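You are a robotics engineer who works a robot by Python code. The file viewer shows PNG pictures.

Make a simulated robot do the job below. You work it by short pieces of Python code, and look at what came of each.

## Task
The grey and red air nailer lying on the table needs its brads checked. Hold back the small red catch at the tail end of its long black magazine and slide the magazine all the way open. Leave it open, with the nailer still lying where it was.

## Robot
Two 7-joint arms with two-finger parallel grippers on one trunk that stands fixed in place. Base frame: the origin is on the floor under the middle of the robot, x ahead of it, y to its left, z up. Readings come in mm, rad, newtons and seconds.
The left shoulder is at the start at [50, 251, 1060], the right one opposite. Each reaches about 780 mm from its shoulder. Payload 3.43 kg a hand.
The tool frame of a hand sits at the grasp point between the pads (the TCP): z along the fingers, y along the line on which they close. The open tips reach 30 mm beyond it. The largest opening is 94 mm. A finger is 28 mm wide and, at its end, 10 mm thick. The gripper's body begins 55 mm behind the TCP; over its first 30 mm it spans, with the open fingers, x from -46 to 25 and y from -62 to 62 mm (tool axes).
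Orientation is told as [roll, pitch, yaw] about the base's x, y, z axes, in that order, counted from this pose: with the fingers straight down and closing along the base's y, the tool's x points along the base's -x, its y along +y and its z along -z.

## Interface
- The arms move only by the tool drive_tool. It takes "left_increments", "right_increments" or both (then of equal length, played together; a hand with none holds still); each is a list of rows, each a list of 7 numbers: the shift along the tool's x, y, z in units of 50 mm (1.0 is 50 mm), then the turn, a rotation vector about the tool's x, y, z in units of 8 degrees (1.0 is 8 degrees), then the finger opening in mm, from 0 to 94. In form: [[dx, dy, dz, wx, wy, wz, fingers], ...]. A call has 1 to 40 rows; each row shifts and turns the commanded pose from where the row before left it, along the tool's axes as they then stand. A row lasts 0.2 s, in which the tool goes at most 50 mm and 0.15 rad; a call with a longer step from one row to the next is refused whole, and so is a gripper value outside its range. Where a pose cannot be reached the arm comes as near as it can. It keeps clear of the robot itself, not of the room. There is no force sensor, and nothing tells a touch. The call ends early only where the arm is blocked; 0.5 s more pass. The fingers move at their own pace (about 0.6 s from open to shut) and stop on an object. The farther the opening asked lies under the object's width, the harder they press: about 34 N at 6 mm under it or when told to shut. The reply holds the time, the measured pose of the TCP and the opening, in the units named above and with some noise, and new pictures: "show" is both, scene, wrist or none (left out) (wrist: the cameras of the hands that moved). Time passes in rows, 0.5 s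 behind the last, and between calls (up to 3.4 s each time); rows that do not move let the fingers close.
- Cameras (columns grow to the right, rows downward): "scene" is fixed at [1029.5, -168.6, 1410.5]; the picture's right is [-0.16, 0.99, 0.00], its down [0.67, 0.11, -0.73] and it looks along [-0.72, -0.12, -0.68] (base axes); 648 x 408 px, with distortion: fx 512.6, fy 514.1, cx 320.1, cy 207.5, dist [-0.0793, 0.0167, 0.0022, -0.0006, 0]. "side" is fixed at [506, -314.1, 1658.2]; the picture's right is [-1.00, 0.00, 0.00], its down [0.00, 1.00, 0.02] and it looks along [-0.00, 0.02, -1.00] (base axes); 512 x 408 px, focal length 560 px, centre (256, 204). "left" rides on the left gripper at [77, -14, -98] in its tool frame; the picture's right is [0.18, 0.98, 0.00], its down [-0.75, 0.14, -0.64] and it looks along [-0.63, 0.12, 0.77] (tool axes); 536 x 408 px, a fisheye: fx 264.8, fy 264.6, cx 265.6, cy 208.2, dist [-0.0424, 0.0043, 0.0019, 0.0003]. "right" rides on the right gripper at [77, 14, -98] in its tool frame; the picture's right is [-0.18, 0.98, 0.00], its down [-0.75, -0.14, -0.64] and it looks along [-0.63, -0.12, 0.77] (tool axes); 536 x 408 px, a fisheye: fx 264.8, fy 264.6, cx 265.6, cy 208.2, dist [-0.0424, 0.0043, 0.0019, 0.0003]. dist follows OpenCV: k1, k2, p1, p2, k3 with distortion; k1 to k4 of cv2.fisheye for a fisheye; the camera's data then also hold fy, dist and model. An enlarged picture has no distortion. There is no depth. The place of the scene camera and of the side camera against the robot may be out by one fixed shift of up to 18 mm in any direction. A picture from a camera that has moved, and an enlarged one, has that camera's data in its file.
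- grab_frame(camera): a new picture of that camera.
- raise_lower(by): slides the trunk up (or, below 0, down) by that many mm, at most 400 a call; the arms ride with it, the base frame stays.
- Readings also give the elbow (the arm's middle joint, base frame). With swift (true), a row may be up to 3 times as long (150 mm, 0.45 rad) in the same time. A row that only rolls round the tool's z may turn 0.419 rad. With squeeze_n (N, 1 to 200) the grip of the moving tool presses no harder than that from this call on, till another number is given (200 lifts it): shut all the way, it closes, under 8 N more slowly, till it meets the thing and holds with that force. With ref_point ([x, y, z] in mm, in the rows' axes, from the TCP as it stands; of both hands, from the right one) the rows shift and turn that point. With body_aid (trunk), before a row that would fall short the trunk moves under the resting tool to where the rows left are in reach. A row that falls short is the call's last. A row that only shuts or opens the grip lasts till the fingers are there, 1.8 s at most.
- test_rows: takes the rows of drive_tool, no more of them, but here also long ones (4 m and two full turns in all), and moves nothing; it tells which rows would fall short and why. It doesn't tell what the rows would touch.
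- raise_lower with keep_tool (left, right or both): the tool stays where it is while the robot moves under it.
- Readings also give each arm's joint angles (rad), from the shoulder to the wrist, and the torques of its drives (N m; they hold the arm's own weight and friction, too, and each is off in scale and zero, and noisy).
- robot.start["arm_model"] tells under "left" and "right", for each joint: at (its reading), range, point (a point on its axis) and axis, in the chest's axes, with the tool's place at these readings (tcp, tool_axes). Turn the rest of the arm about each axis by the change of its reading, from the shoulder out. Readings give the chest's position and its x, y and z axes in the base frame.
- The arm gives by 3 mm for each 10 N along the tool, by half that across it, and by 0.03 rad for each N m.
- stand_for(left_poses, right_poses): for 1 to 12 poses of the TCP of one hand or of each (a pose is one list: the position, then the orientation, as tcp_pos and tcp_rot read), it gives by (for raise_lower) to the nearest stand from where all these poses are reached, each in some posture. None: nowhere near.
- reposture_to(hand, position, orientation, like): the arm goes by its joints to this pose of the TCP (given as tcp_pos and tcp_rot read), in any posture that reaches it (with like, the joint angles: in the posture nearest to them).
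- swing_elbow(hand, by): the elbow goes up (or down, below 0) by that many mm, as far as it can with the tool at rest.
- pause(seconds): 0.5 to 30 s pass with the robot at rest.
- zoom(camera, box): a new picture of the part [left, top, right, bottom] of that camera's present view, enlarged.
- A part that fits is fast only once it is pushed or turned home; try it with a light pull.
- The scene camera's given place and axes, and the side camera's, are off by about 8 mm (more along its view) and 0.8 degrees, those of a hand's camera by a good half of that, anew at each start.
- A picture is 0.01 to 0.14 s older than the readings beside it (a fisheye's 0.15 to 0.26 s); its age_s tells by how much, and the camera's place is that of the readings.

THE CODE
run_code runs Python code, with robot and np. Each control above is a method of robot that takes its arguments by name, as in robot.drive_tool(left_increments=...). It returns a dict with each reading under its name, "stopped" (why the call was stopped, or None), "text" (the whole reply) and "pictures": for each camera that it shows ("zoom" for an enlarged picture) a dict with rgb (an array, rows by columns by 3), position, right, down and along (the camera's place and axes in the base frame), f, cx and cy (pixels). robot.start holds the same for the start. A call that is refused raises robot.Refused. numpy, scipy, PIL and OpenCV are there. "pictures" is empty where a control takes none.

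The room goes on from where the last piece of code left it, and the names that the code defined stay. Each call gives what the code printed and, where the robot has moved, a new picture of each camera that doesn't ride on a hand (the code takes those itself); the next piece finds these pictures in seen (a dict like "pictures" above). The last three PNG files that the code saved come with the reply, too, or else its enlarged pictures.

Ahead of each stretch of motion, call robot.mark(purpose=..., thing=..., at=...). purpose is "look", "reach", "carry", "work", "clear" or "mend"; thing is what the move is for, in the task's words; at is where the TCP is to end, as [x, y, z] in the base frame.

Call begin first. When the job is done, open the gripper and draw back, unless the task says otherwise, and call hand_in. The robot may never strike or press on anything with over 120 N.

Request:
begin()

```text
The code runs in /workdir/runs/start0.
t: 0.0
left_tcp_pos: [434.7, -37.3, 1003.6]
left_tcp_rot: [0.0, 0.0, 0.001]
left_opening: 94.1
left_joint angles: [1.854, -0.005, -1.499, 1.251, -1.321, 1.723, -1.857]
left_joint torques: [11.95, 0.07, 5.83, -2.3, -0.09, 0.05, 0.21]
left_elbow: [335.6, 229.6, 1145.9]
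right_tcp_pos: [307.2, -333.2, 987.7]
right_tcp_rot: [0.001, 0.001, -0.001]
right_opening: 93.9
right_joint angles: [-0.126, 2.016, 0.393, 2.224, -1.07, 1.492, -2.393]
right_joint torques: [3.44, 7.04, 4.86, -3.08, 0.02, 0.09, -0.02]
right_elbow: [85.9, -516.7, 1192.0]
trunk travel left (down, up): [-275.0, 157.0]
chest position: [0.1, 0.1, 1059.2]
chest axes: [[1.0, 0.0, 0.0], [0.0, 1.0, 0.0], [0.0, 0.0, 1.0]]
at 0 s; pictures: scene, side
```

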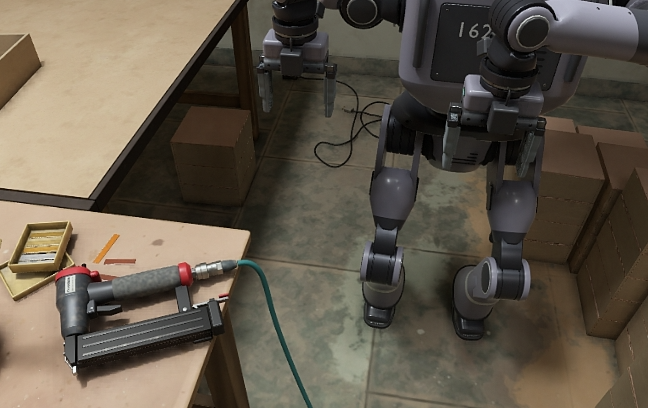

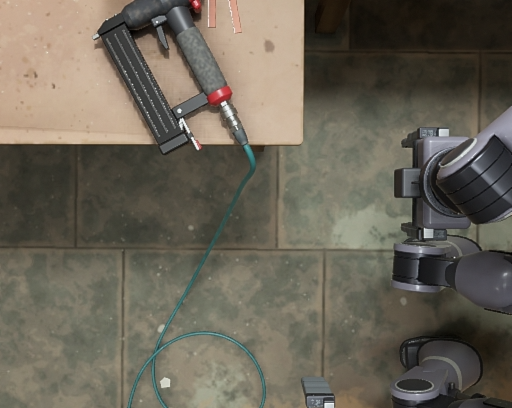

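```python
from PIL import Image
import json
print(robot.start.keys())
print(robot.start['text'])
print(json.dumps(robot.start['arm_model'], default=lambda o: np.array(o).tolist()))
for k,v in robot.start['pictures'].items():
    print(k, {a:b for a,b in v.items() if a!='rgb'})
z1=robot.zoom(camera='scene', box=[40,240,280,400])
z2=robot.zoom(camera='scene', box=[160,270,260,350])
z3=robot.zoom(camera='side', box=[130,80,230,170])
for i,z in enumerate([z1,z2,z3]):
    p=z['pictures']['zoom']; print({a:b for a,b in p.items() if a!='rgb'}, p['rgb'].shape)
    Image.fromarray(p['rgb']).save(f'z{i}.png')
```

```text
dict_keys(['stopped', 'text', 't', 'left_tcp_pos', 'left_tcp_rot', 'left_opening', 'left_joint angles', 'left_joint torques', 'left_elbow', 'right_tcp_pos', 'right_tcp_rot', 'right_opening', 'right_joint angles', 'right_joint torques', 'right_elbow', 'trunk travel left (down, up)', 'chest position', 'chest axes', 'pictures', 'arm_model'])
t: 0.0
left_tcp_pos: [434.7, -37.3, 1003.6]
left_tcp_rot: [0.0, 0.0, 0.001]
left_opening: 94.1
left_joint angles: [1.854, -0.005, -1.499, 1.251, -1.321, 1.723, -1.857]
left_joint torques: [11.95, 0.07, 5.83, -2.3, -0.09, 0.05, 0.21]
left_elbow: [335.6, 229.6, 1145.9]
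right_tcp_pos: [307.2, -333.2, 987.7]
right_tcp_rot: [0.001, 0.001, -0.001]
right_opening: 93.9
right_joint angles: [-0.126, 2.016, 0.393, 2.224, -1.07, 1.492, -2.393]
right_joint torques: [3.44, 7.04, 4.86, -3.08, 0.02, 0.09, -0.02]
right_elbow: [85.9, -516.7, 1192.0]
trunk travel left (down, up): [-275.0, 157.0]
chest position: [0.1, 0.1, 1059.2]
chest axes: [[1.0, 0.0, 0.0], [0.0, 1.0, 0.0], [0.0, 0.0, 1.0]]
{"left": {"at": [1.85389, -0.00489, -1.49871, 1.25088, -1.32156, 1.72351, -1.85651], "range": [[-1.15192, 2.96706], [-0.40143, 2.56563], [-2.56563, 2.56563], [0.03491, 2.51327], [-2.86234, 2.86234], [-2.00713, 2.00713], [-3.00197, 3.00197]], "point": [[50.0, 186.7, 0.0], [50.0, 251.1, 0.0], [135.7, 250.7, 24.9], [335.3, 229.7, 84.5], [379.3, 148.5, 103.4], [433.8, -37.2, 133.2], [433.8, -37.2, 78.2]], "axis": [[0.0, -1.0, 0.0], [-0.2793, 0.0, 0.9602], [-0.9602, 0.0049, -0.2793], [0.2782, -0.072, -0.9578], [-0.2785, 0.9483, -0.1522], [0.9595, 0.2818, 0.0], [0.0, 0.0, 1.0]], "slides": [false, false, false, false, false, false, false], "tcp": [433.8, -37.2, -56.8], "tool_axes": [[-1.0, 0.0001, 0.0], [0.0001, 1.0, 0.0], [0.0, 0.0, -1.0]]}, "right": {"at": [-0.12531, 2.01603, 0.39322, 2.22337, -1.06989, 1.49156, -2.39267], "range": [[-1.15192, 2.96706], [-0.40143, 2.56563], [-2.56563, 2.56563], [0.03491, 2.51327], [-2.86234, 2.86234], [-2.00713, 2.00713], [-3.00197, 3.00197]], "point": [[50.0, -186.7, 0.0], [50.0, -251.1, 0.0], [54.8, -331.7, 38.1], [85.2, -516.4, 131.7], [165.0, -466.2, 134.0], [307.9, -333.2, 118.6], [307.9, -333.1, 63.6]], "axis": [[0.0, -1.0, 0.0], [-0.9922, 0.0, 0.125], [0.0538, -0.9025, 0.4273], [-0.276, 0.3978, 0.875], [0.7298, 0.6791, -0.0785], [-0.6812, 0.7321, 0.0012], [-0.0003, 0.0013, -1.0]], "slides": [false, false, false, false, false, false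, false], "tcp": [307.8, -332.9, -71.4], "tool_axes": [[-1.0, -0.0005, 0.0003], [-0.0005, 1.0, 0.0013], [-0.0003, 0.0013, -1.0]]}}
scene {'position': array([1029.5, -168.6, 1410.5]), 'right': array([-0.1612,  0.9869,  0.    ]), 'down': array([ 0.6713,  0.1096, -0.733 ]), 'along': array([-0.7234, -0.1181, -0.6802]), 'f': 512.6, 'cx': 320.1, 'cy': 207.5, 'fy': 514.1, 'dist': array([-0.0793,  0.0167,  0.0022, -0.0006,  0.    ]), 'model': 'radial', 'age_s': 0.048}
right {'position': array([ 230.4, -317.9, 1086.5]), 'right': array([1.840e-01, 9.829e-01, 2.000e-04]), 'down': array([ 0.7542, -0.1413,  0.6413]), 'along': array([ 0.6304, -0.1178, -0.7673]), 'f': 264.8, 'cx': 265.6, 'cy': 208.2, 'fy': 264.6, 'dist': array([-0.0424,  0.0043,  0.0019,  0.0003]), 'model': 'fisheye', 'age_s': 0.251}
left {'position': array([ 357.4,  -49.2, 1099.8]), 'right': array([-1.833e-01,  9.830e-01, -3.000e-04]), 'down': array([0.7531, 0.1406, 0.6427]), 'along': array([ 0.6319,  0.1176, -0.7661]), 'f': 264.8, 'cx': 265.6, 'cy': 208.2, 'fy': 264.6, 'dist': array([-0.0424,  0.0043,  0.0019,  0.0003]), 'model': 'fisheye', 'age_s': 0.185}
side {'position': array([ 506. , -314.1, 1658.2]), 'right': array([-1.    ,  0.    ,  0.0033]), 'down': array([1.000e-04, 9.999e-01, 1.690e-02]), 'along': array([-0.0033,  0.0169, -0.9999]), 'f': 560.5, 'cx': 256.0, 'cy': 204.0, 'age_s': 0.042}
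{'position': array([1029.5, -168.6, 1410.5]), 'right': array([-0.1612,  0.9869,  0.    ]), 'down': array([ 0.6713,  0.1096, -0.733 ]), 'along': array([-0.7234, -0.1181, -0.6802]), 'f': 1274.3, 'cx': 732.8, 'cy': -80.6, 'age_s': 0.048} (411, 648, 3)
{'position': array([1029.5, -168.6, 1410.5]), 'right': array([-0.1612,  0.9869,  0.    ]), 'down': array([ 0.6713,  0.1096, -0.733 ]), 'along': array([-0.7234, -0.1181, -0.6802]), 'f': 2592.9, 'cx': 885.9, 'cy': -315.8, 'age_s': 0.048} (411, 648, 3)
{'position': array([ 506. , -314.1, 1658.2]), 'right': array([-1.    ,  0.    ,  0.0033]), 'down': array([1.000e-04, 9.999e-01, 1.690e-02]), 'along': array([-0.0033,  0.0169, -0.9999]), 'f': 2540.9, 'cx': 600.5, 'cy': 562.1, 'age_s': 0.042} (408, 512, 3)
at 0 s; pictures: z0.png, z1.png, z2.png
```

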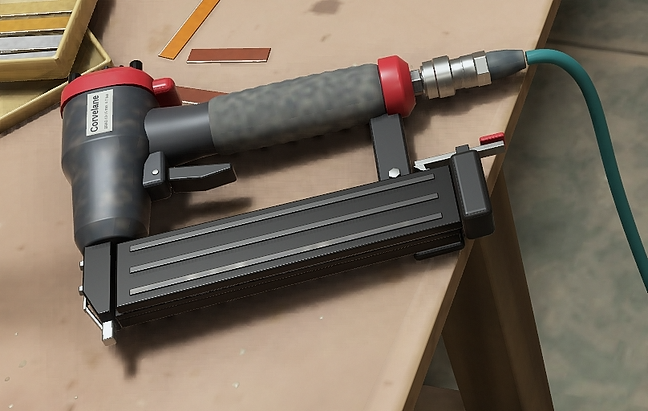

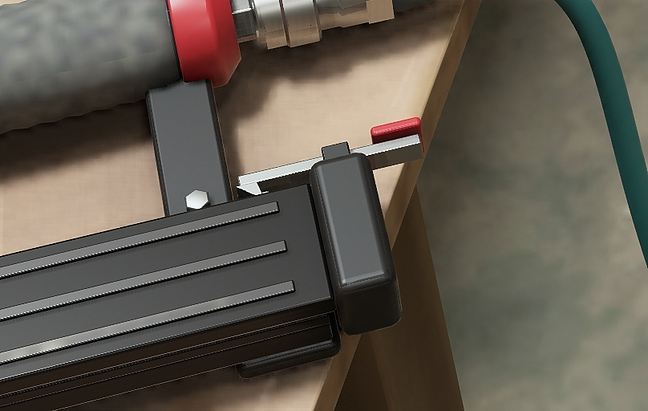

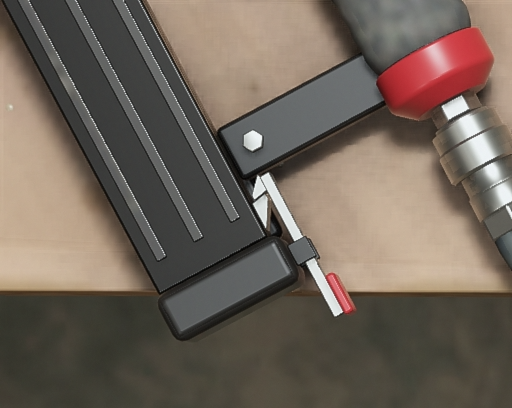

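```python
z1=robot.zoom(camera='side', box=[160,105,220,160])
z2=robot.zoom(camera='scene', box=[180,285,245,340])
z3=robot.zoom(camera='side', box=[70,0,270,160])
Z={}
for i,z in enumerate([z1,z2,z3]):
    p=z['pictures']['zoom']; print({a:b for a,b in p.items() if a!='rgb'}, p['rgb'].shape)
    Z[i]=p
    im=Image.fromarray(p['rgb']); im=im.resize((im.width*2,im.height*2),Image.LANCZOS); im.save(f'z{i}.png')
```

```text
{'position': array([ 506. , -314.1, 1658.2]), 'right': array([-1.    ,  0.    ,  0.0033]), 'down': array([1.000e-04, 9.999e-01, 1.690e-02]), 'along': array([-0.0033,  0.0169, -0.9999]), 'f': 4157.8, 'cx': 745.6, 'cy': 734.4, 'age_s': 0.042} (408, 512, 3)
{'position': array([1029.5, -168.6, 1410.5]), 'right': array([-0.1612,  0.9869,  0.    ]), 'down': array([ 0.6713,  0.1096, -0.733 ]), 'along': array([-0.7234, -0.1181, -0.6802]), 'f': 3768.6, 'cx': 1120.7, 'cy': -569.3, 'age_s': 0.048} (411, 648, 3)
{'position': array([ 506. , -314.1, 1658.2]), 'right': array([-1.    ,  0.    ,  0.0033]), 'down': array([1.000e-04, 9.999e-01, 1.690e-02]), 'along': array([-0.0033,  0.0169, -0.9999]), 'f': 1429.2, 'cx': 475.3, 'cy': 520.2, 'age_s': 0.042} (408, 512, 3)
at 0 s; pictures: z0.png, z1.png, z2.png
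```

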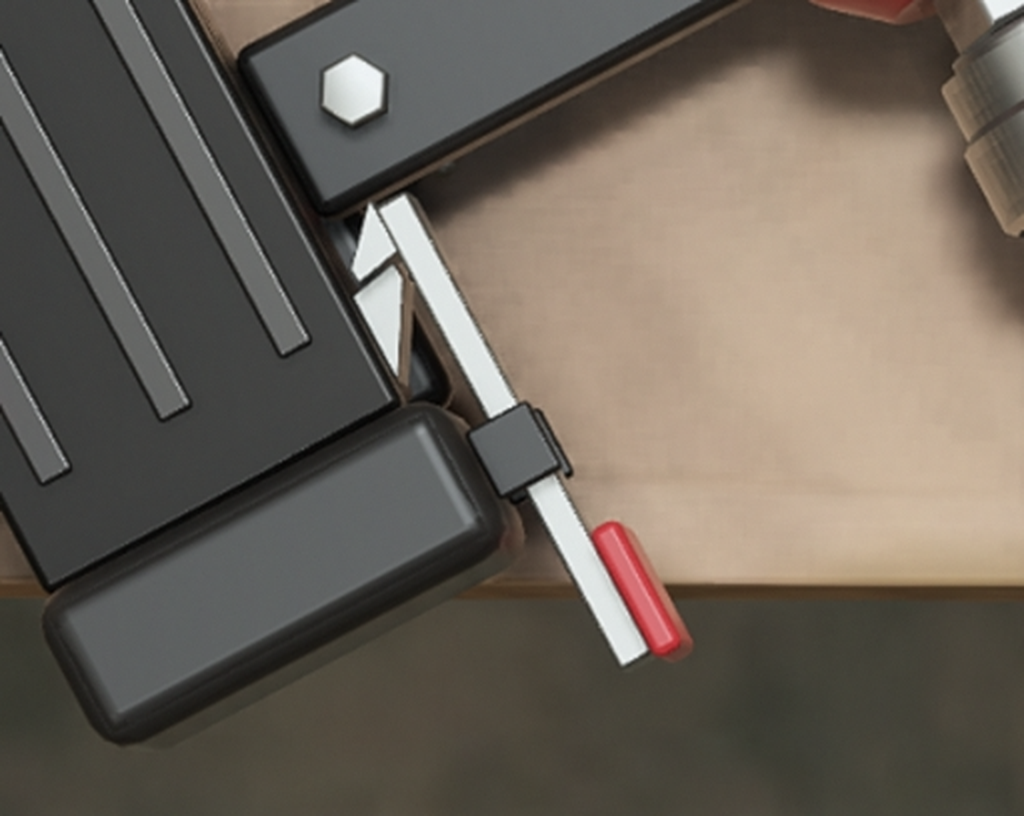

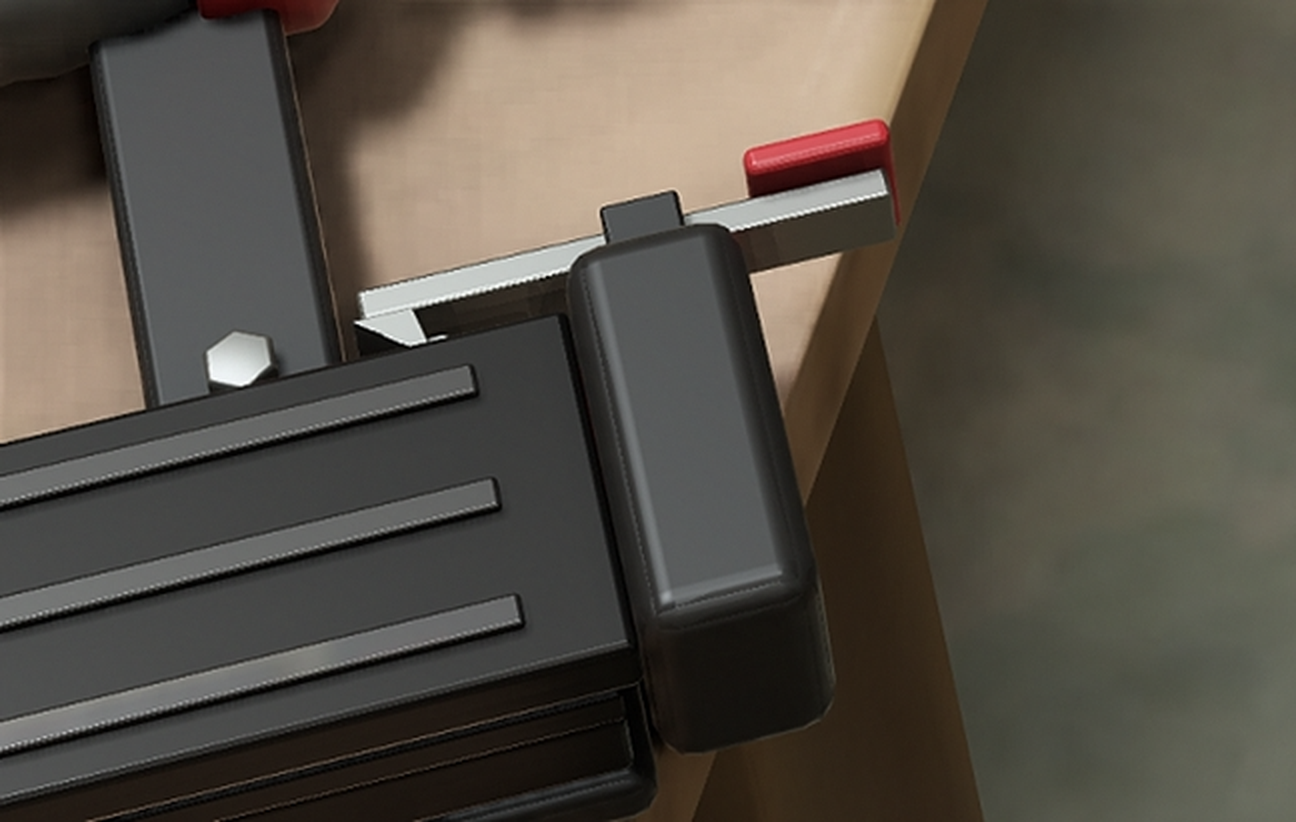

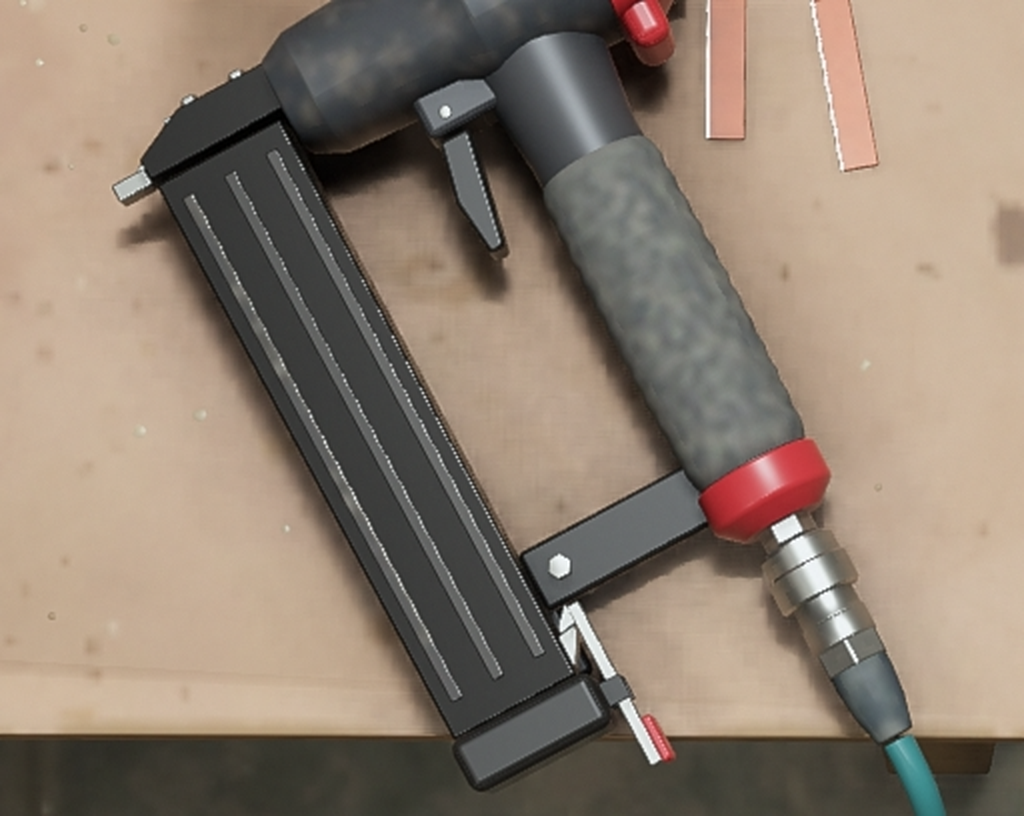

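```python
import cv2
np.set_printoptions(precision=1,suppress=True)
def ray(p,u,v,s=1):
    u=(u+0.5)/s-0.5; v=(v+0.5)/s-0.5
    if p.get('model')=='fisheye':
        K=np.array([[p['f'],0,p['cx']],[0,p['fy'],p['cy']],[0,0,1]])
        x,y=cv2.fisheye.undistortPoints(np.array([[[u,v]]],float),K,np.array(p['dist'],float))[0,0]
    elif p.get('model')=='radial':
        K=np.array([[p['f'],0,p['cx']],[0,p['fy'],p['cy']],[0,0,1]])
        x,y=cv2.undistortPoints(np.array([[[u,v]]],float),K,np.array(p['dist'],float))[0,0]
    else:
        x=(u-p['cx'])/p['f']; y=(v-p['cy'])/p['f']
    d=np.array(p['right'])*x+np.array(p['down'])*y+np.array(p['along'])
    return np.array(p['position'],float), d/np.linalg.norm(d)
def tri(*rs):
    A=np.zeros((3,3)); b=np.zeros(3)
    for o,d in rs:
        M=np.eye(3)-np.outer(d,d); A+=M; b+=M@o
    X=np.linalg.solve(A,b)
    return X,[float(np.round(np.linalg.norm(np.cross(X-o,d)),1)) for o,d in rs]
def onz(r,z):
    o,d=r; return o+d*(z-o[2])/d[2]
def proj(p,X):
    X=np.atleast_2d(X).astype(float)-p['position']
    c=np.stack([X@p['right'],X@p['down'],X@p['along']],1)
    if p.get('model')=='fisheye':
        K=np.array([[p['f'],0,p['cx']],[0,p['fy'],p['cy']],[0,0,1]])
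        return cv2.fisheye.projectPoints(c[None],np.zeros(3),np.zeros(3),K,np.array(p['dist'],float))[0][0]
    if p.get('model')=='radial':
        K=np.array([[p['f'],0,p['cx']],[0,p['fy'],p['cy']],[0,0,1]])
        return cv2.projectPoints(c,np.zeros(3),np.zeros(3),K,np.array(p['dist'],float))[0][:,0]
    return np.stack([c[:,0]/c[:,2]*p['f']+p['cx'],c[:,1]/c[:,2]*p['f']+p['cy']],1)
pts={'bolt':((354,90),(239,357)),'rib1':((295,348),(472,378)),'rib2':((176,411),(495,492)),'rib3':((56,474),(519,609)),
'levtail_in':((622,665),(886,194)),'levfront_in':((380,208),(362,319)),'padfront':((608,527),(750,158)),'padback':((668,650),(884,130)),
'magcorner_in':((397,402),(563,317)),'magcorner_out':((52,585),(628,642)),'pivot':((512,448),(641,217)),'captopA':((422,420),(590,262)),'captopB':((477,523),(718,238))}
P={}
for k,(a,b) in pts.items():
    P[k],e=tri(ray(Z[0],*a,2),ray(Z[1],*b,2)); print(k,P[k],e)
za=robot.zoom(camera='side', box=[385,110,485,260])
zb=robot.zoom(camera='scene', box=[240,20,360,130])
zc=robot.zoom(camera='scene', box=[0,180,280,408])
for i,z in enumerate([za,zb,zc]):
    p=z['pictures']['zoom']; Z[3+i]=p
    im=Image.fromarray(p['rgb']); im=im.resize((im.width*2,im.height*2),Image.LANCZOS); im.save(f'z{i}.png')
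```

```text
bolt [ 620.2 -440.   792.3] [2.8, 2.8]
rib1 [ 625.2 -412.3  801.8] [2.6, 2.6]
rib2 [ 637.4 -405.8  801.6] [2.7, 2.7]
rib3 [ 649.8 -399.3  801.5] [2.7, 2.7]
levtail_in [ 592.5 -380.7  795.2] [2.2, 2.2]
levfront_in [ 617.  -427.3  797.1] [2.6, 2.6]
padfront [ 593.4 -394.3  799.4] [2.5, 2.5]
padback [ 587.4 -382.   798.8] [2.2, 2.2]
magcorner_in [ 615.  -407.   799.2] [2.7, 2.7]
magcorner_out [ 650.6 -388.3  799.9] [2.5, 2.5]
pivot [ 603.1 -402.3  800.7] [2.5, 2.5]
captopA [ 611.8 -404.5  804.4] [2.8, 2.8]
captopB [ 606.3 -393.8  803.2] [3.1, 3.1]
at 0 s; pictures: z0.png, z1.png, z2.png
```

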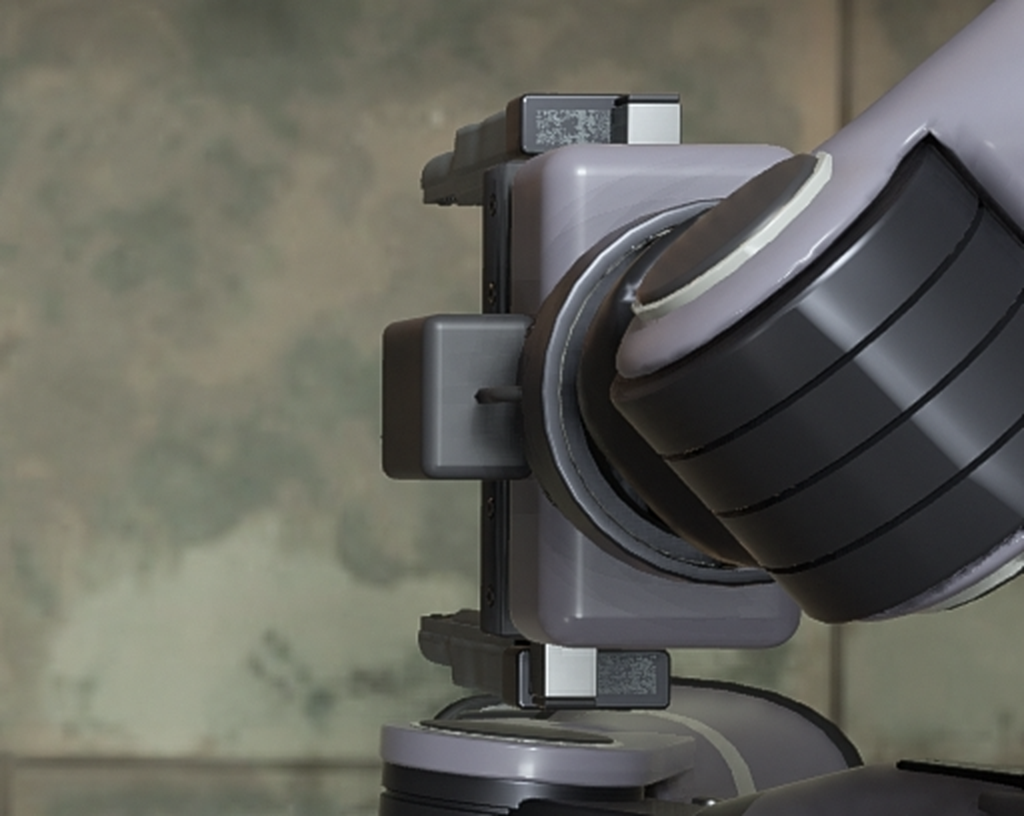

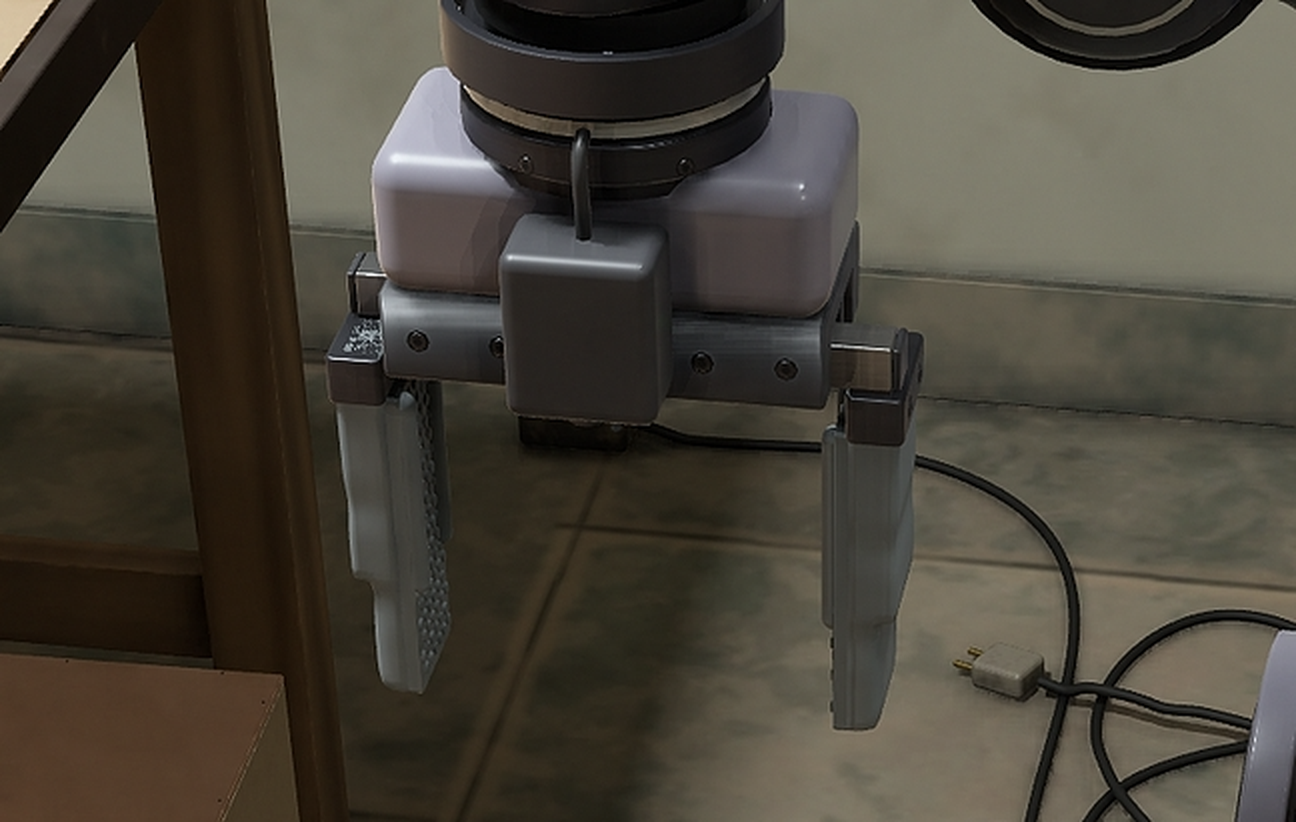

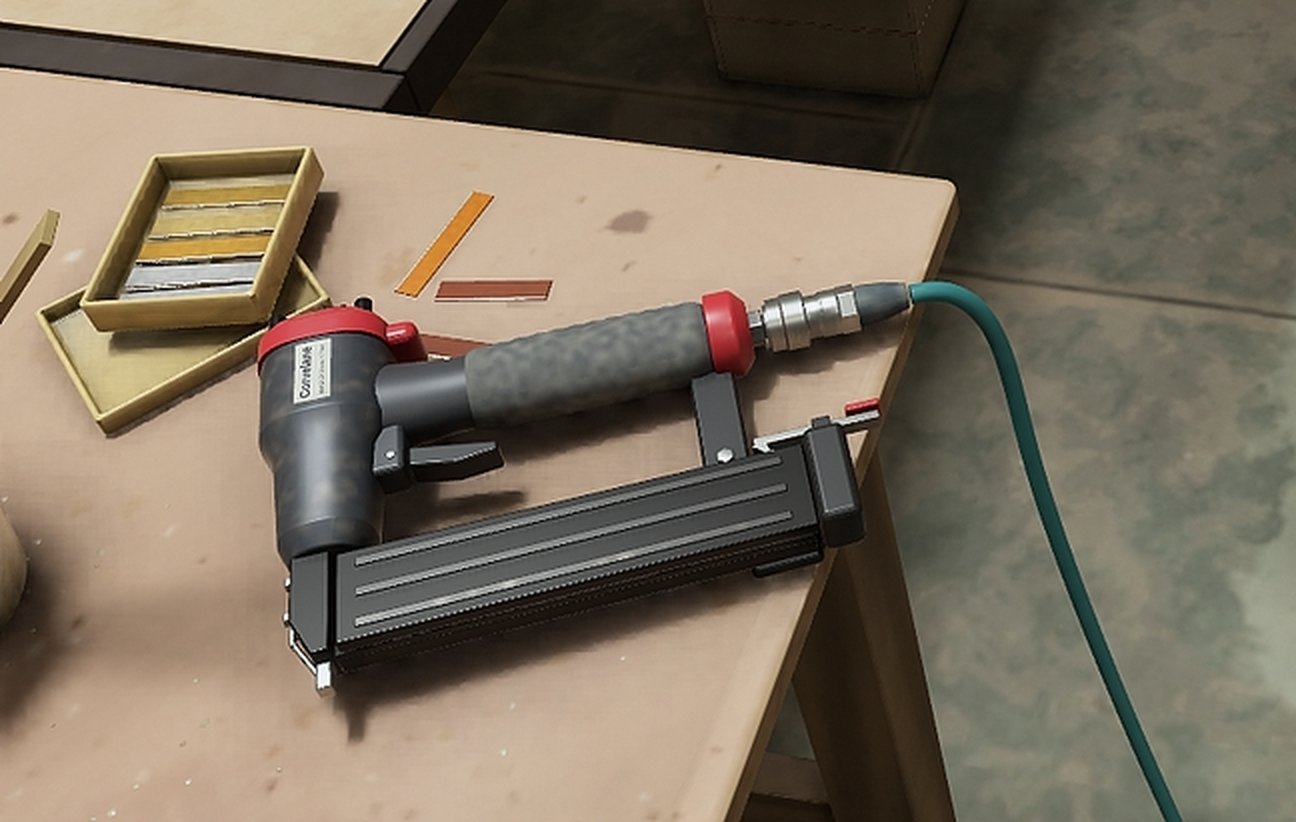

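```python
G={}
for i,c in enumerate(['right','left']):
    p=robot.grab_frame(camera=c)['pictures'][c]; G[c]=p
    im=Image.fromarray(p['rgb']); im=im.resize((im.width*2,im.height*2),Image.LANCZOS); im.save(f'z{i}.png')
    print(c,proj(p,np.array([P['bolt'],P['padback'],P['rib3']])))
```

```text
right [[240.  273.2]
 [267.1 262.1]
 [264.1 283.7]]
left [[ 39.7 179.7]
 [ 52.8 169.6]
 [ 54.6 197.2]]
at 0 s; pictures: z0.png, z1.png
```

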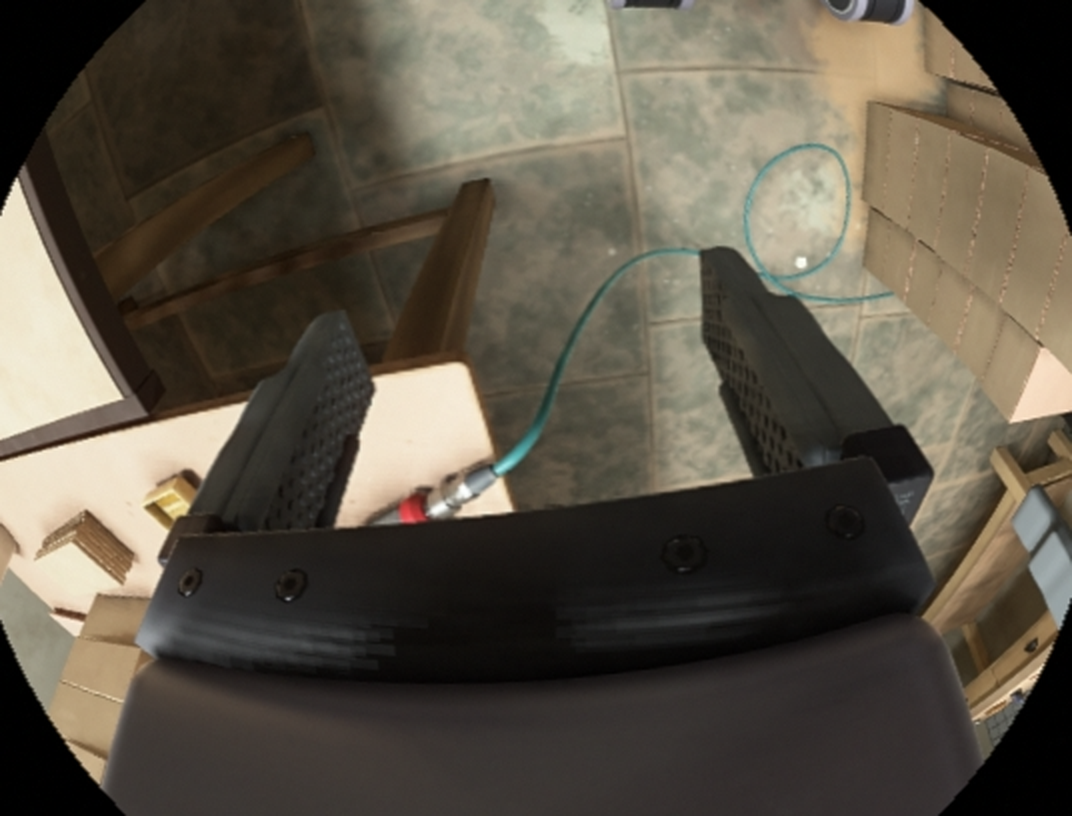

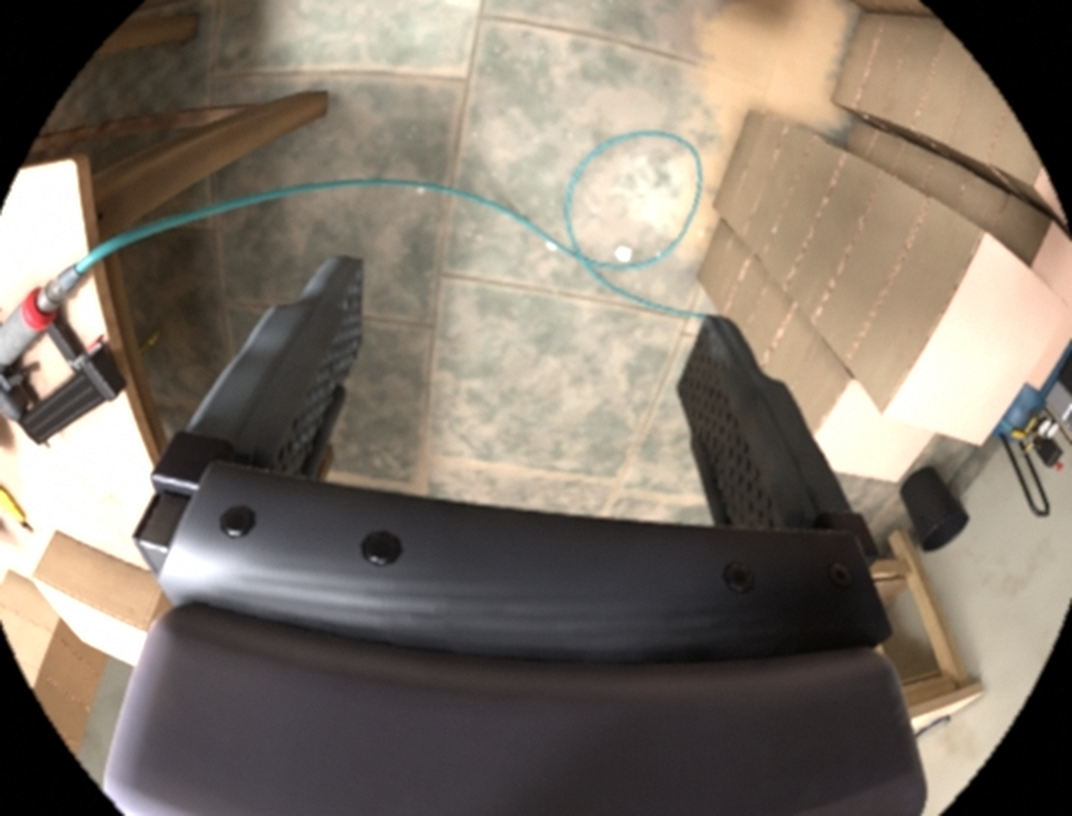

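```python
za=robot.zoom(camera='left', box=[0,130,90,230])
zb=robot.zoom(camera='right', box=[170,170,290,270])
zc=robot.zoom(camera='side', box=[180,60,320,170])
for i,z in enumerate([za,zb,zc]):
    p=z['pictures']['zoom']; Z[6+i]=p; print({a:b for a,b in p.items() if a!='rgb'}, p['rgb'].shape)
    im=Image.fromarray(p['rgb']); im=im.resize((im.width*2,im.height*2),Image.LANCZOS); im.save(f'z{i}.png')
```

```text
{'position': array([ 357.4,  -49.2, 1099.8]), 'right': array([-0.2,  1. , -0. ]), 'down': array([0.8, 0.1, 0.6]), 'along': array([ 0.6,  0.1, -0.8]), 'f': 518.4, 'cx': 952.4, 'cy': 371.4, 'age_s': 0.185} (536, 536, 3)
{'position': array([ 230.4, -317.9, 1086.5]), 'right': array([0.2, 1. , 0. ]), 'down': array([ 0.8, -0.1,  0.6]), 'along': array([ 0.6, -0.1, -0.8]), 'f': 1109.6, 'cx': 431.0, 'cy': 213.5, 'age_s': 0.251} (536, 536, 3)
{'position': array([ 506. , -314.1, 1658.2]), 'right': array([-1.,  0.,  0.]), 'down': array([0., 1., 0.]), 'along': array([-0.,  0., -1.]), 'f': 2049.8, 'cx': 277.9, 'cy': 529.5, 'age_s': 0.042} (408, 512, 3)
at 0 s; pictures: z0.png, z1.png, z2.png
```

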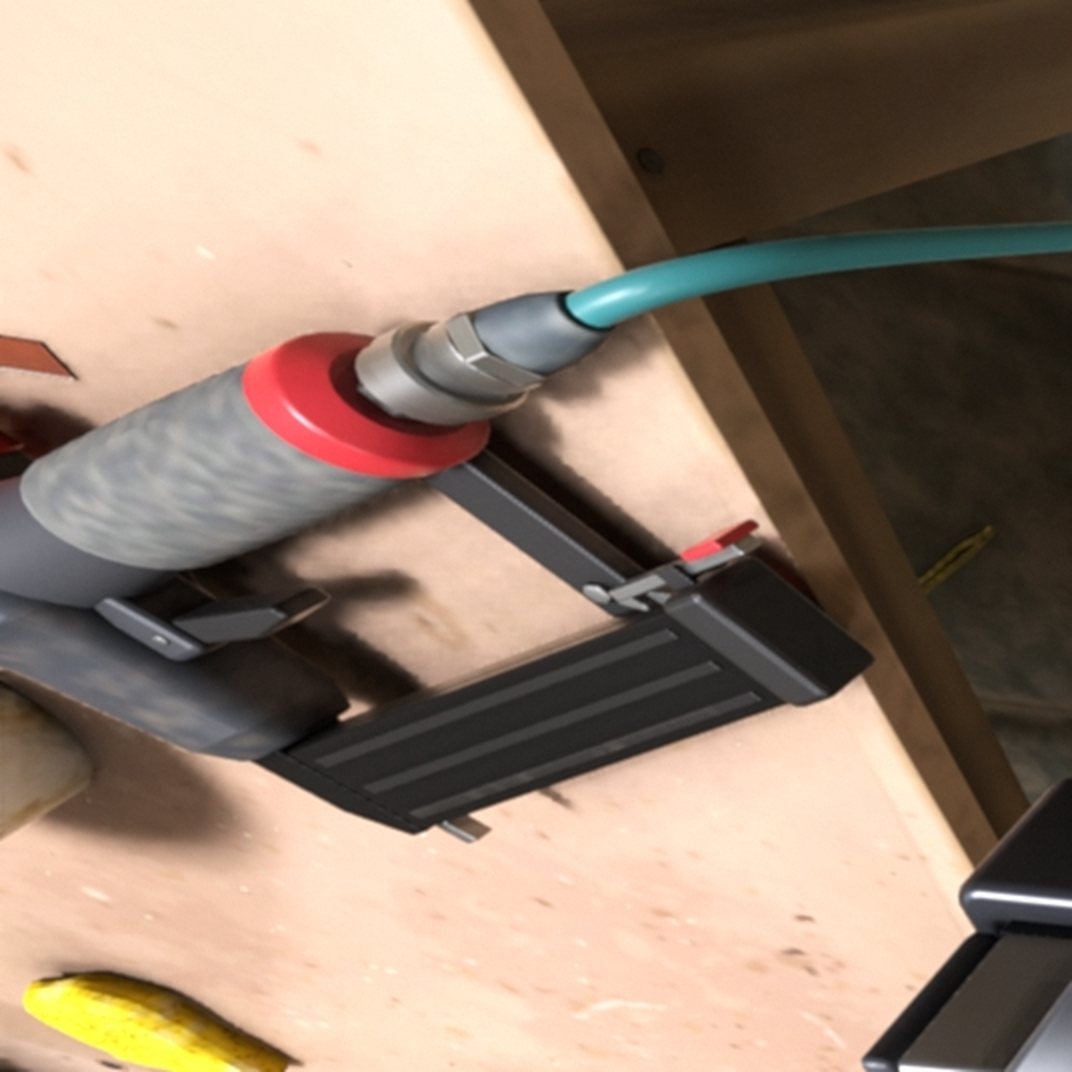

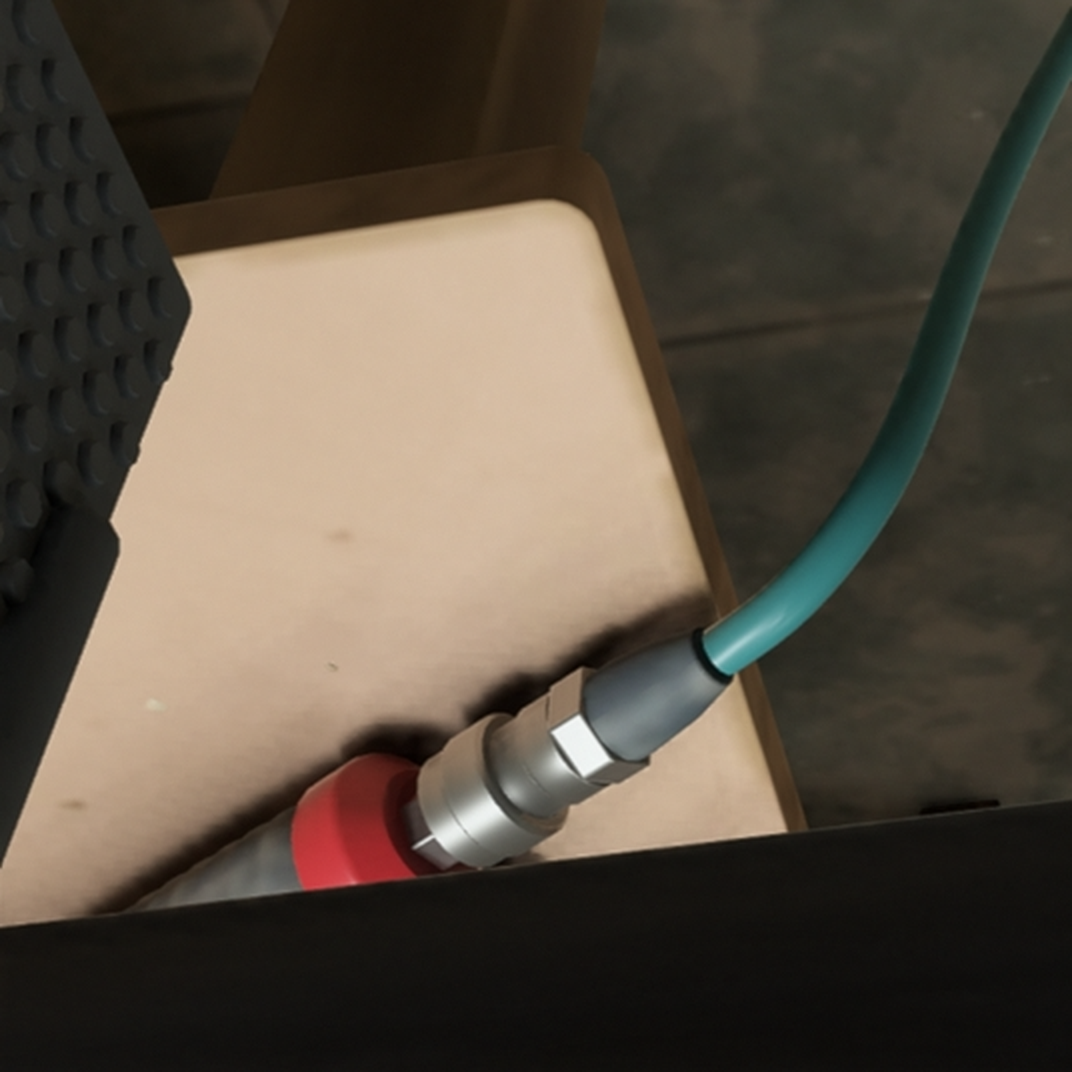

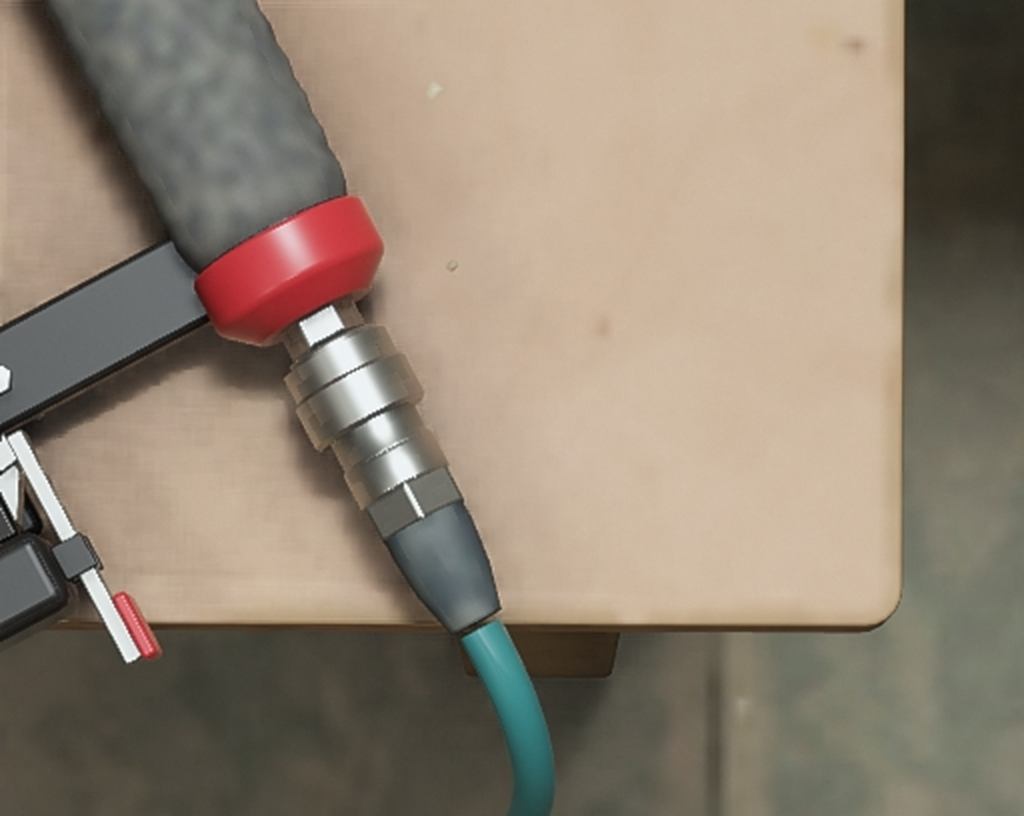

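```python
from scipy.optimize import least_squares
from scipy.spatial.transform import Rotation as Rot
camof={0:'side',2:'side',3:'side',8:'side',1:'scene',4:'scene',5:'scene',6:'left',7:'right'}
obs={
'hose':[(8,481,627),(6,588,310),(7,715,654),(5,910,294)],
'spA':[(8,602,326),(6,308,146),(7,340,536)],
'spB':[(8,434,90),(6,204,252),(7,154,705)],
'spC':[(8,452,265),(6,347,263),(7,333,667)],
'spD':[(2,925,268),(6,166,323),(7,72,804),(5,627,266)],
'bolt':[(0,354,90),(1,239,357),(6,596,593)],
'rib1':[(0,295,348),(1,472,378),(6,672,634)],
'rib2':[(0,176,411),(1,495,492),(6,714,665)],
'rib3':[(0,56,474),(1,519,609),(6,756,697)],
'rib1f':[(2,274,153),(5,357,562),(6,322,764)],
'rib2f':[(2,233,175),(5,357,592),(6,367,787)],
'rib3f':[(2,191,197),(5,357,623),(6,413,812)],
'pin':[(2,444,111),(5,390,454),(6,160,639)],
'levtail_in':[(0,622,665),(1,886,194)],'levfront_in':[(0,380,208),(1,362,319)],'padfront':[(0,608,527),(1,750,158)],'padback':[(0,668,650),(1,884,130)],
'magcorner_in':[(0,397,402),(1,563,317)],'magcorner_out':[(0,52,585),(1,628,642)],'pivot':[(0,512,448),(1,641,217)],'captopA':[(0,422,420),(1,590,262)],
}
# finger tips of the right hand (inner front corners), as known points
known=[(4,(424,692),(321.8,-379.9,957.8),3.0),(4,(834,728),(321.8,-285.9,957.8),3.0),(3,(422,203),(321.8,-379.9,957.8),3.0),(3,(421,617),(321.8,-285.9,957.8),3.0)]
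cams=['side','scene','left','right']
def adj(p,c):
    q=dict(p); R=Rot.from_rotvec(c[3:6]).as_matrix()
    q['position']=np.array(p['position'])+c[:3]
    for k in('right','down','along'): q[k]=R@np.array(p[k])
    return q
names=list(obs)
X0=np.array([tri(*[ray(Z[i],u,v,2) for i,u,v in obs[n]])[0] for n in names])
def res(x):
    C={c:x[6*i:6*i+6] for i,c in enumerate(cams)}; sh=x[24:27]; X=x[27:].reshape(-1,3); r=[]
    for n,Xp in zip(names,X):
        for i,u,v in obs[n]:
            o,d=ray(adj(Z[i],C[camof[i]]),u,v,2); r+=list(np.cross(Xp-o,d)/0.5)
    for i,(u,v),Xp,s in known:
        o,d=ray(adj(Z[i],C[camof[i]]),u,v,2); r+=list(np.cross(np.array(Xp)-o,d)/s)
    for c in cams:
        if c in('side','scene'): r+=list((C[c][:3]-sh)/6)+list(C[c][3:]/0.009)
        else: r+=list(C[c][:3]/3)+list(C[c][3:]/0.005)
    r+=list(sh/8)
    zt=[X[names.index(k)][2] for k in('spA','spB','spC','spD')]; r+=list((np.array(zt)-np.mean(zt))/0.3)
    return np.array(r)
s=least_squares(res,np.r_[np.zeros(27),X0.ravel()],loss='soft_l1',x_scale='jac')
C={c:s.x[6*i:6*i+6] for i,c in enumerate(cams)}; Q=dict(zip(names,s.x[27:].reshape(-1,3)))
for c in cams: print(c,C[c][:3],np.degrees(C[c][3:]))
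for n in names: print(n,Q[n],tri(*[ray(adj(Z[i],C[camof[i]]),u,v,2) for i,u,v in obs[n]])[1])
for i,(u,v),Xp,_ in known: print(proj(adj(Z[i],C[camof[i]]),Xp)*2,(u,v))
uu=sum(Q[f'rib{i}']-Q[f'rib{i}f'] for i in(1,2,3)); print(uu/3, np.degrees(np.arctan2(uu[1],uu[0])))
```

```text
side [-2.6 -9.4 -3.4] [0.2 0.1 0.2]
scene [-11.7  -7.5  15.2] [-0.  -0.7  0.2]
left [ 3.5 -4.  -0.4] [ 0.   0.4 -0.2]
right [ 5.9  0.7 -2.4] [0.2 0.  0.1]
hose [ 515.9 -395.5  800.7] [0.4, 0.5, 0.4, 0.6]
spA [ 489.6 -460.4  785.5] [0.6, 0.5, 0.4]
spB [ 525.3 -510.2  785.4] [0.7, 0.3, 0.5]
spC [ 521.6 -472.9  785.4] [0.3, 0.3, 0.1]
spD [ 544.6 -537.   786.2] [20.0, 18.7, 3.2, 2.3]
bolt [ 616.1 -446.2  803. ] [0.2, 0.1, 0.2]
rib1 [ 620.9 -418.7  812.5] [0.1, 0.1, 0.1]
rib2 [ 632.9 -412.4  812. ] [0.1, 0.1, 0.1]
rib3 [ 645.2 -405.8  812. ] [0.2, 0.2, 0.3]
rib1f [ 697.8 -562.7  819.5] [0.7, 0.2, 0.5]
rib2f [ 709.3 -556.9  818.4] [0.1, 0.3, 0.3]
rib3f [ 721.5 -550.5  817.9] [0.0, 0.2, 0.2]
pin [ 647.9 -575.7  817.9] [0.2, 0.1, 0.2]
levtail_in [ 588.6 -387.5  806. ] [0.1, 0.1]
levfront_in [ 613.  -433.5  808. ] [0.2, 0.2]
padfront [ 589.5 -400.9  810.3] [0.0, 0.0]
padback [ 583.5 -388.7  809.7] [0.1, 0.1]
magcorner_in [ 610.9 -413.4  810. ] [0.1, 0.1]
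magcorner_out [ 645.8 -395.   810.3] [0.1, 0.1]
pivot [ 599.1 -408.9  811.6] [0.1, 0.1]
captopA [ 607.7 -411.   815.3] [0.2, 0.2]
[[416.9 694. ]] (424, 692)
[[829.  731.6]] (834, 728)
[[414.  203.4]] (422, 203)
[[410.3 614.6]] (421, 617)
[-76.5 144.4  -6.4] 117.9214048268004
at 0 s; pictures: none, as the robot has not moved
```

```python
obs['spD']=[(6,166,323),(7,72,804)]
X0=np.array([tri(*[ray(Z[i],u,v,2) for i,u,v in obs[n]])[0] for n in names])
s=least_squares(res,np.r_[np.zeros(27),X0.ravel()],loss='soft_l1',x_scale='jac')
C={c:s.x[6*i:6*i+6] for i,c in enumerate(cams)}; Q=dict(zip(names,s.x[27:].reshape(-1,3)))
for c in cams: print(c,C[c][:3],np.degrees(C[c][3:]))
uu=sum(Q[f'rib{i}']-Q[f'rib{i}f'] for i in(1,2,3)); print(uu/3, np.degrees(np.arctan2(uu[1],uu[0])))
U=uu/np.linalg.norm(uu)
vv=(Q['rib1']-Q['rib3'])+(Q['rib1f']-Q['rib3f']); print(vv/2)
V=np.cross([0,0,1],U); V/=np.linalg.norm(V); W=np.cross(U,V)
O=Q['magcorner_out'].copy()
F=np.stack([U,V,W],1)
print(np.round(F*100,1))
for n in names: print(n,Q[n],(Q[n]-O)@F)
# hose: match side and left rays
sd=adj(robot.start['pictures']['side'],C['side']); lf=adj(G['left'],C['left'])
from scipy.interpolate import interp1d
hl=np.array([(80,268),(110,246),(160,226),(220,208),(290,191),(370,182),(440,190),(500,209),(550,240)],float)
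t=np.linspace(0,len(hl)-1,200); hl2=interp1d(np.arange(len(hl)),hl,axis=0,kind='quadratic')(t)
HOSE=[]
for uv in [(250,152),(253,162),(250,173),(240,191),(228,215),(214,243),(195,280),(175,315)]:
    r0=ray(sd,*uv); best=min((tri(r0,ray(lf,*q,2)) for q in hl2),key=lambda a:a[1][0]); HOSE.append(best[0]); print(uv,best[0],best[1],(best[0]-O)@F)
# cap outline in the nailer frame
s0=adj(Z[0],C['side'])
for nm,uv,z in [('cap fo',(44,610),0),('cap ro',(118,745),0),('cap ri',(505,535),0),('cap fi',(425,402),0),('blk',(527,402),1),('blk',(560,468),1),('pad',(620,522),0),('pad',(680,645),0),('hook',(355,277),-2),('tooth',(397,265),-2)]:
    print(nm,(onz(ray(s0,*uv,2),O[2]+z)-O)@F)
s1=adj(Z[1],C['scene'])
def onplane(r,p0,n):
    o,d=r; return o+d*((p0-o)@n)/(d@n)
for nm,uv,v in [('cap bottom',(745,740),-2.5),('cap top edge',(730,605),-1.5),('lever bottom',(895,236),51),('pad bottom',(900,222),54.5)]:
    print(nm,(onplane(ray(s1,*uv,2),O+V*v,V)-O)@F)
```

```text
side [ 4.6 -3.4  7.5] [-0.3  0.4  0.2]
scene [ 5.5 -2.9 18.1] [-0.4 -0.3  0.1]
left [ 1.4 -1.1 -1.2] [ 0.1 -0.  -0.2]
right [ 2.7 -0.3 -2.1] [0.1 0.  0.2]
[-78.  147.   -7.1] 117.93628094306733
[-24.5 -12.8   1. ]
[[-46.8 -88.3  -2. ]
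 [ 88.3 -46.8   3.8]
 [ -4.3   0.   99.9]]
hose [ 518.6 -398.2  795.9] [ 61.9 117.3  -7.2]
spA [ 492.5 -464.9  779.2] [ 16.  171.6 -26. ]
spB [ 529.1 -515.9  779.2] [-46.1 163.2 -28.6]
spC [ 525.2 -477.7  779.2] [-10.6 148.8 -27.1]
spD [ 554.5 -544.5  779.2] [-83.3 154.2 -30.2]
bolt [ 620.8 -449.8  798.8] [-31.5  51.2  -8.4]
rib1 [ 625.7 -421.8  808.4] [-9.5 33.7  2.2]
rib2 [ 638.  -415.4  807.9] [-9.6 19.9  1.7]
rib3 [ 650.5 -408.6  807.9] [-9.5  5.7  1.7]
rib1f [ 704.  -568.4  816. ] [-175.9   33.3    2.7]
rib2f [ 715.9 -562.4  814.9] [-176.1   20.     1.7]
rib3f [ 728.2 -556.   814.4] [-176.2    6.     1.2]
pin [ 653.2 -581.8  814.3] [-163.8   84.4    1.5]
levtail_in [ 592.8 -390.   801.8] [34.2 48.  -2.6]
levfront_in [ 617.6 -436.9  804. ] [-18.9  48.   -2.6]
padfront [ 593.8 -403.7  806.3] [21.5 53.5  1.4]
padback [ 587.7 -391.3  805.6] [35.4 53.1  1.3]
magcorner_in [ 615.5 -416.4  805.9] [ 0.1 40.2  0.1]
magcorner_out [ 651.1 -397.7  805.8] [0. 0. 0.]
pivot [ 603.6 -411.7  807.6] [ 9.8 48.6  2.2]
captopA [ 612.3 -413.9  811.3] [ 3.6 41.9  5.6]
(250, 152) [ 512.1 -387.3  794.2] [0.3, 0.3] [ 74.7 118.   -8.4]
(253, 162) [ 507.  -372.7  782.3] [0.0, 0.0] [ 90.4 115.6 -19.6]
(250, 173) [ 511.7 -357.6  731.1] [0.1, 0.1] [103.8 104.4 -70.4]
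(240, 191) [ 530.7 -328.8  608.4] [0.1, 0.1] [ 125.5   74.1 -192.3]
(228, 215) [ 559.6 -278.3  435.7] [0.5, 0.5] [ 163.9   24.9 -363.4]
(214, 243) [ 602.3 -201.7  260.1] [0.4, 0.4] [ 219.   -48.7 -536.9]
(195, 280) [664.2 -86.7 110.4] [0.0, 0.0] [ 298.  -157.2 -683.3]
(175, 315) [729.1  26.1  34.7] [0.9, 0.9] [ 370.3 -267.4 -756. ]
cap fo [ 2.  -1.9  0.1]
cap ro [17.8 -1.7  0.8]
cap ri [17.2 43.7  0.7]
cap fi [ 1.3 42.8  0.1]
blk [ 6.3 52.1  1.3]
blk [13.8 52.   1.6]
pad [21.5 54.8  0.9]
pad [35.6 54.4  1.5]
hook [-13.7  42.3  -2.6]
tooth [-12.8  46.7  -2.5]
cap bottom [  9.   -2.5 -17.1]
cap top edge [ 9.9 -1.5  3.9]
lever bottom [ 34.7  51.  -13.5]
pad bottom [ 35.7  54.5 -15.9]
at 0 s; pictures: none, as the robot has not moved
```

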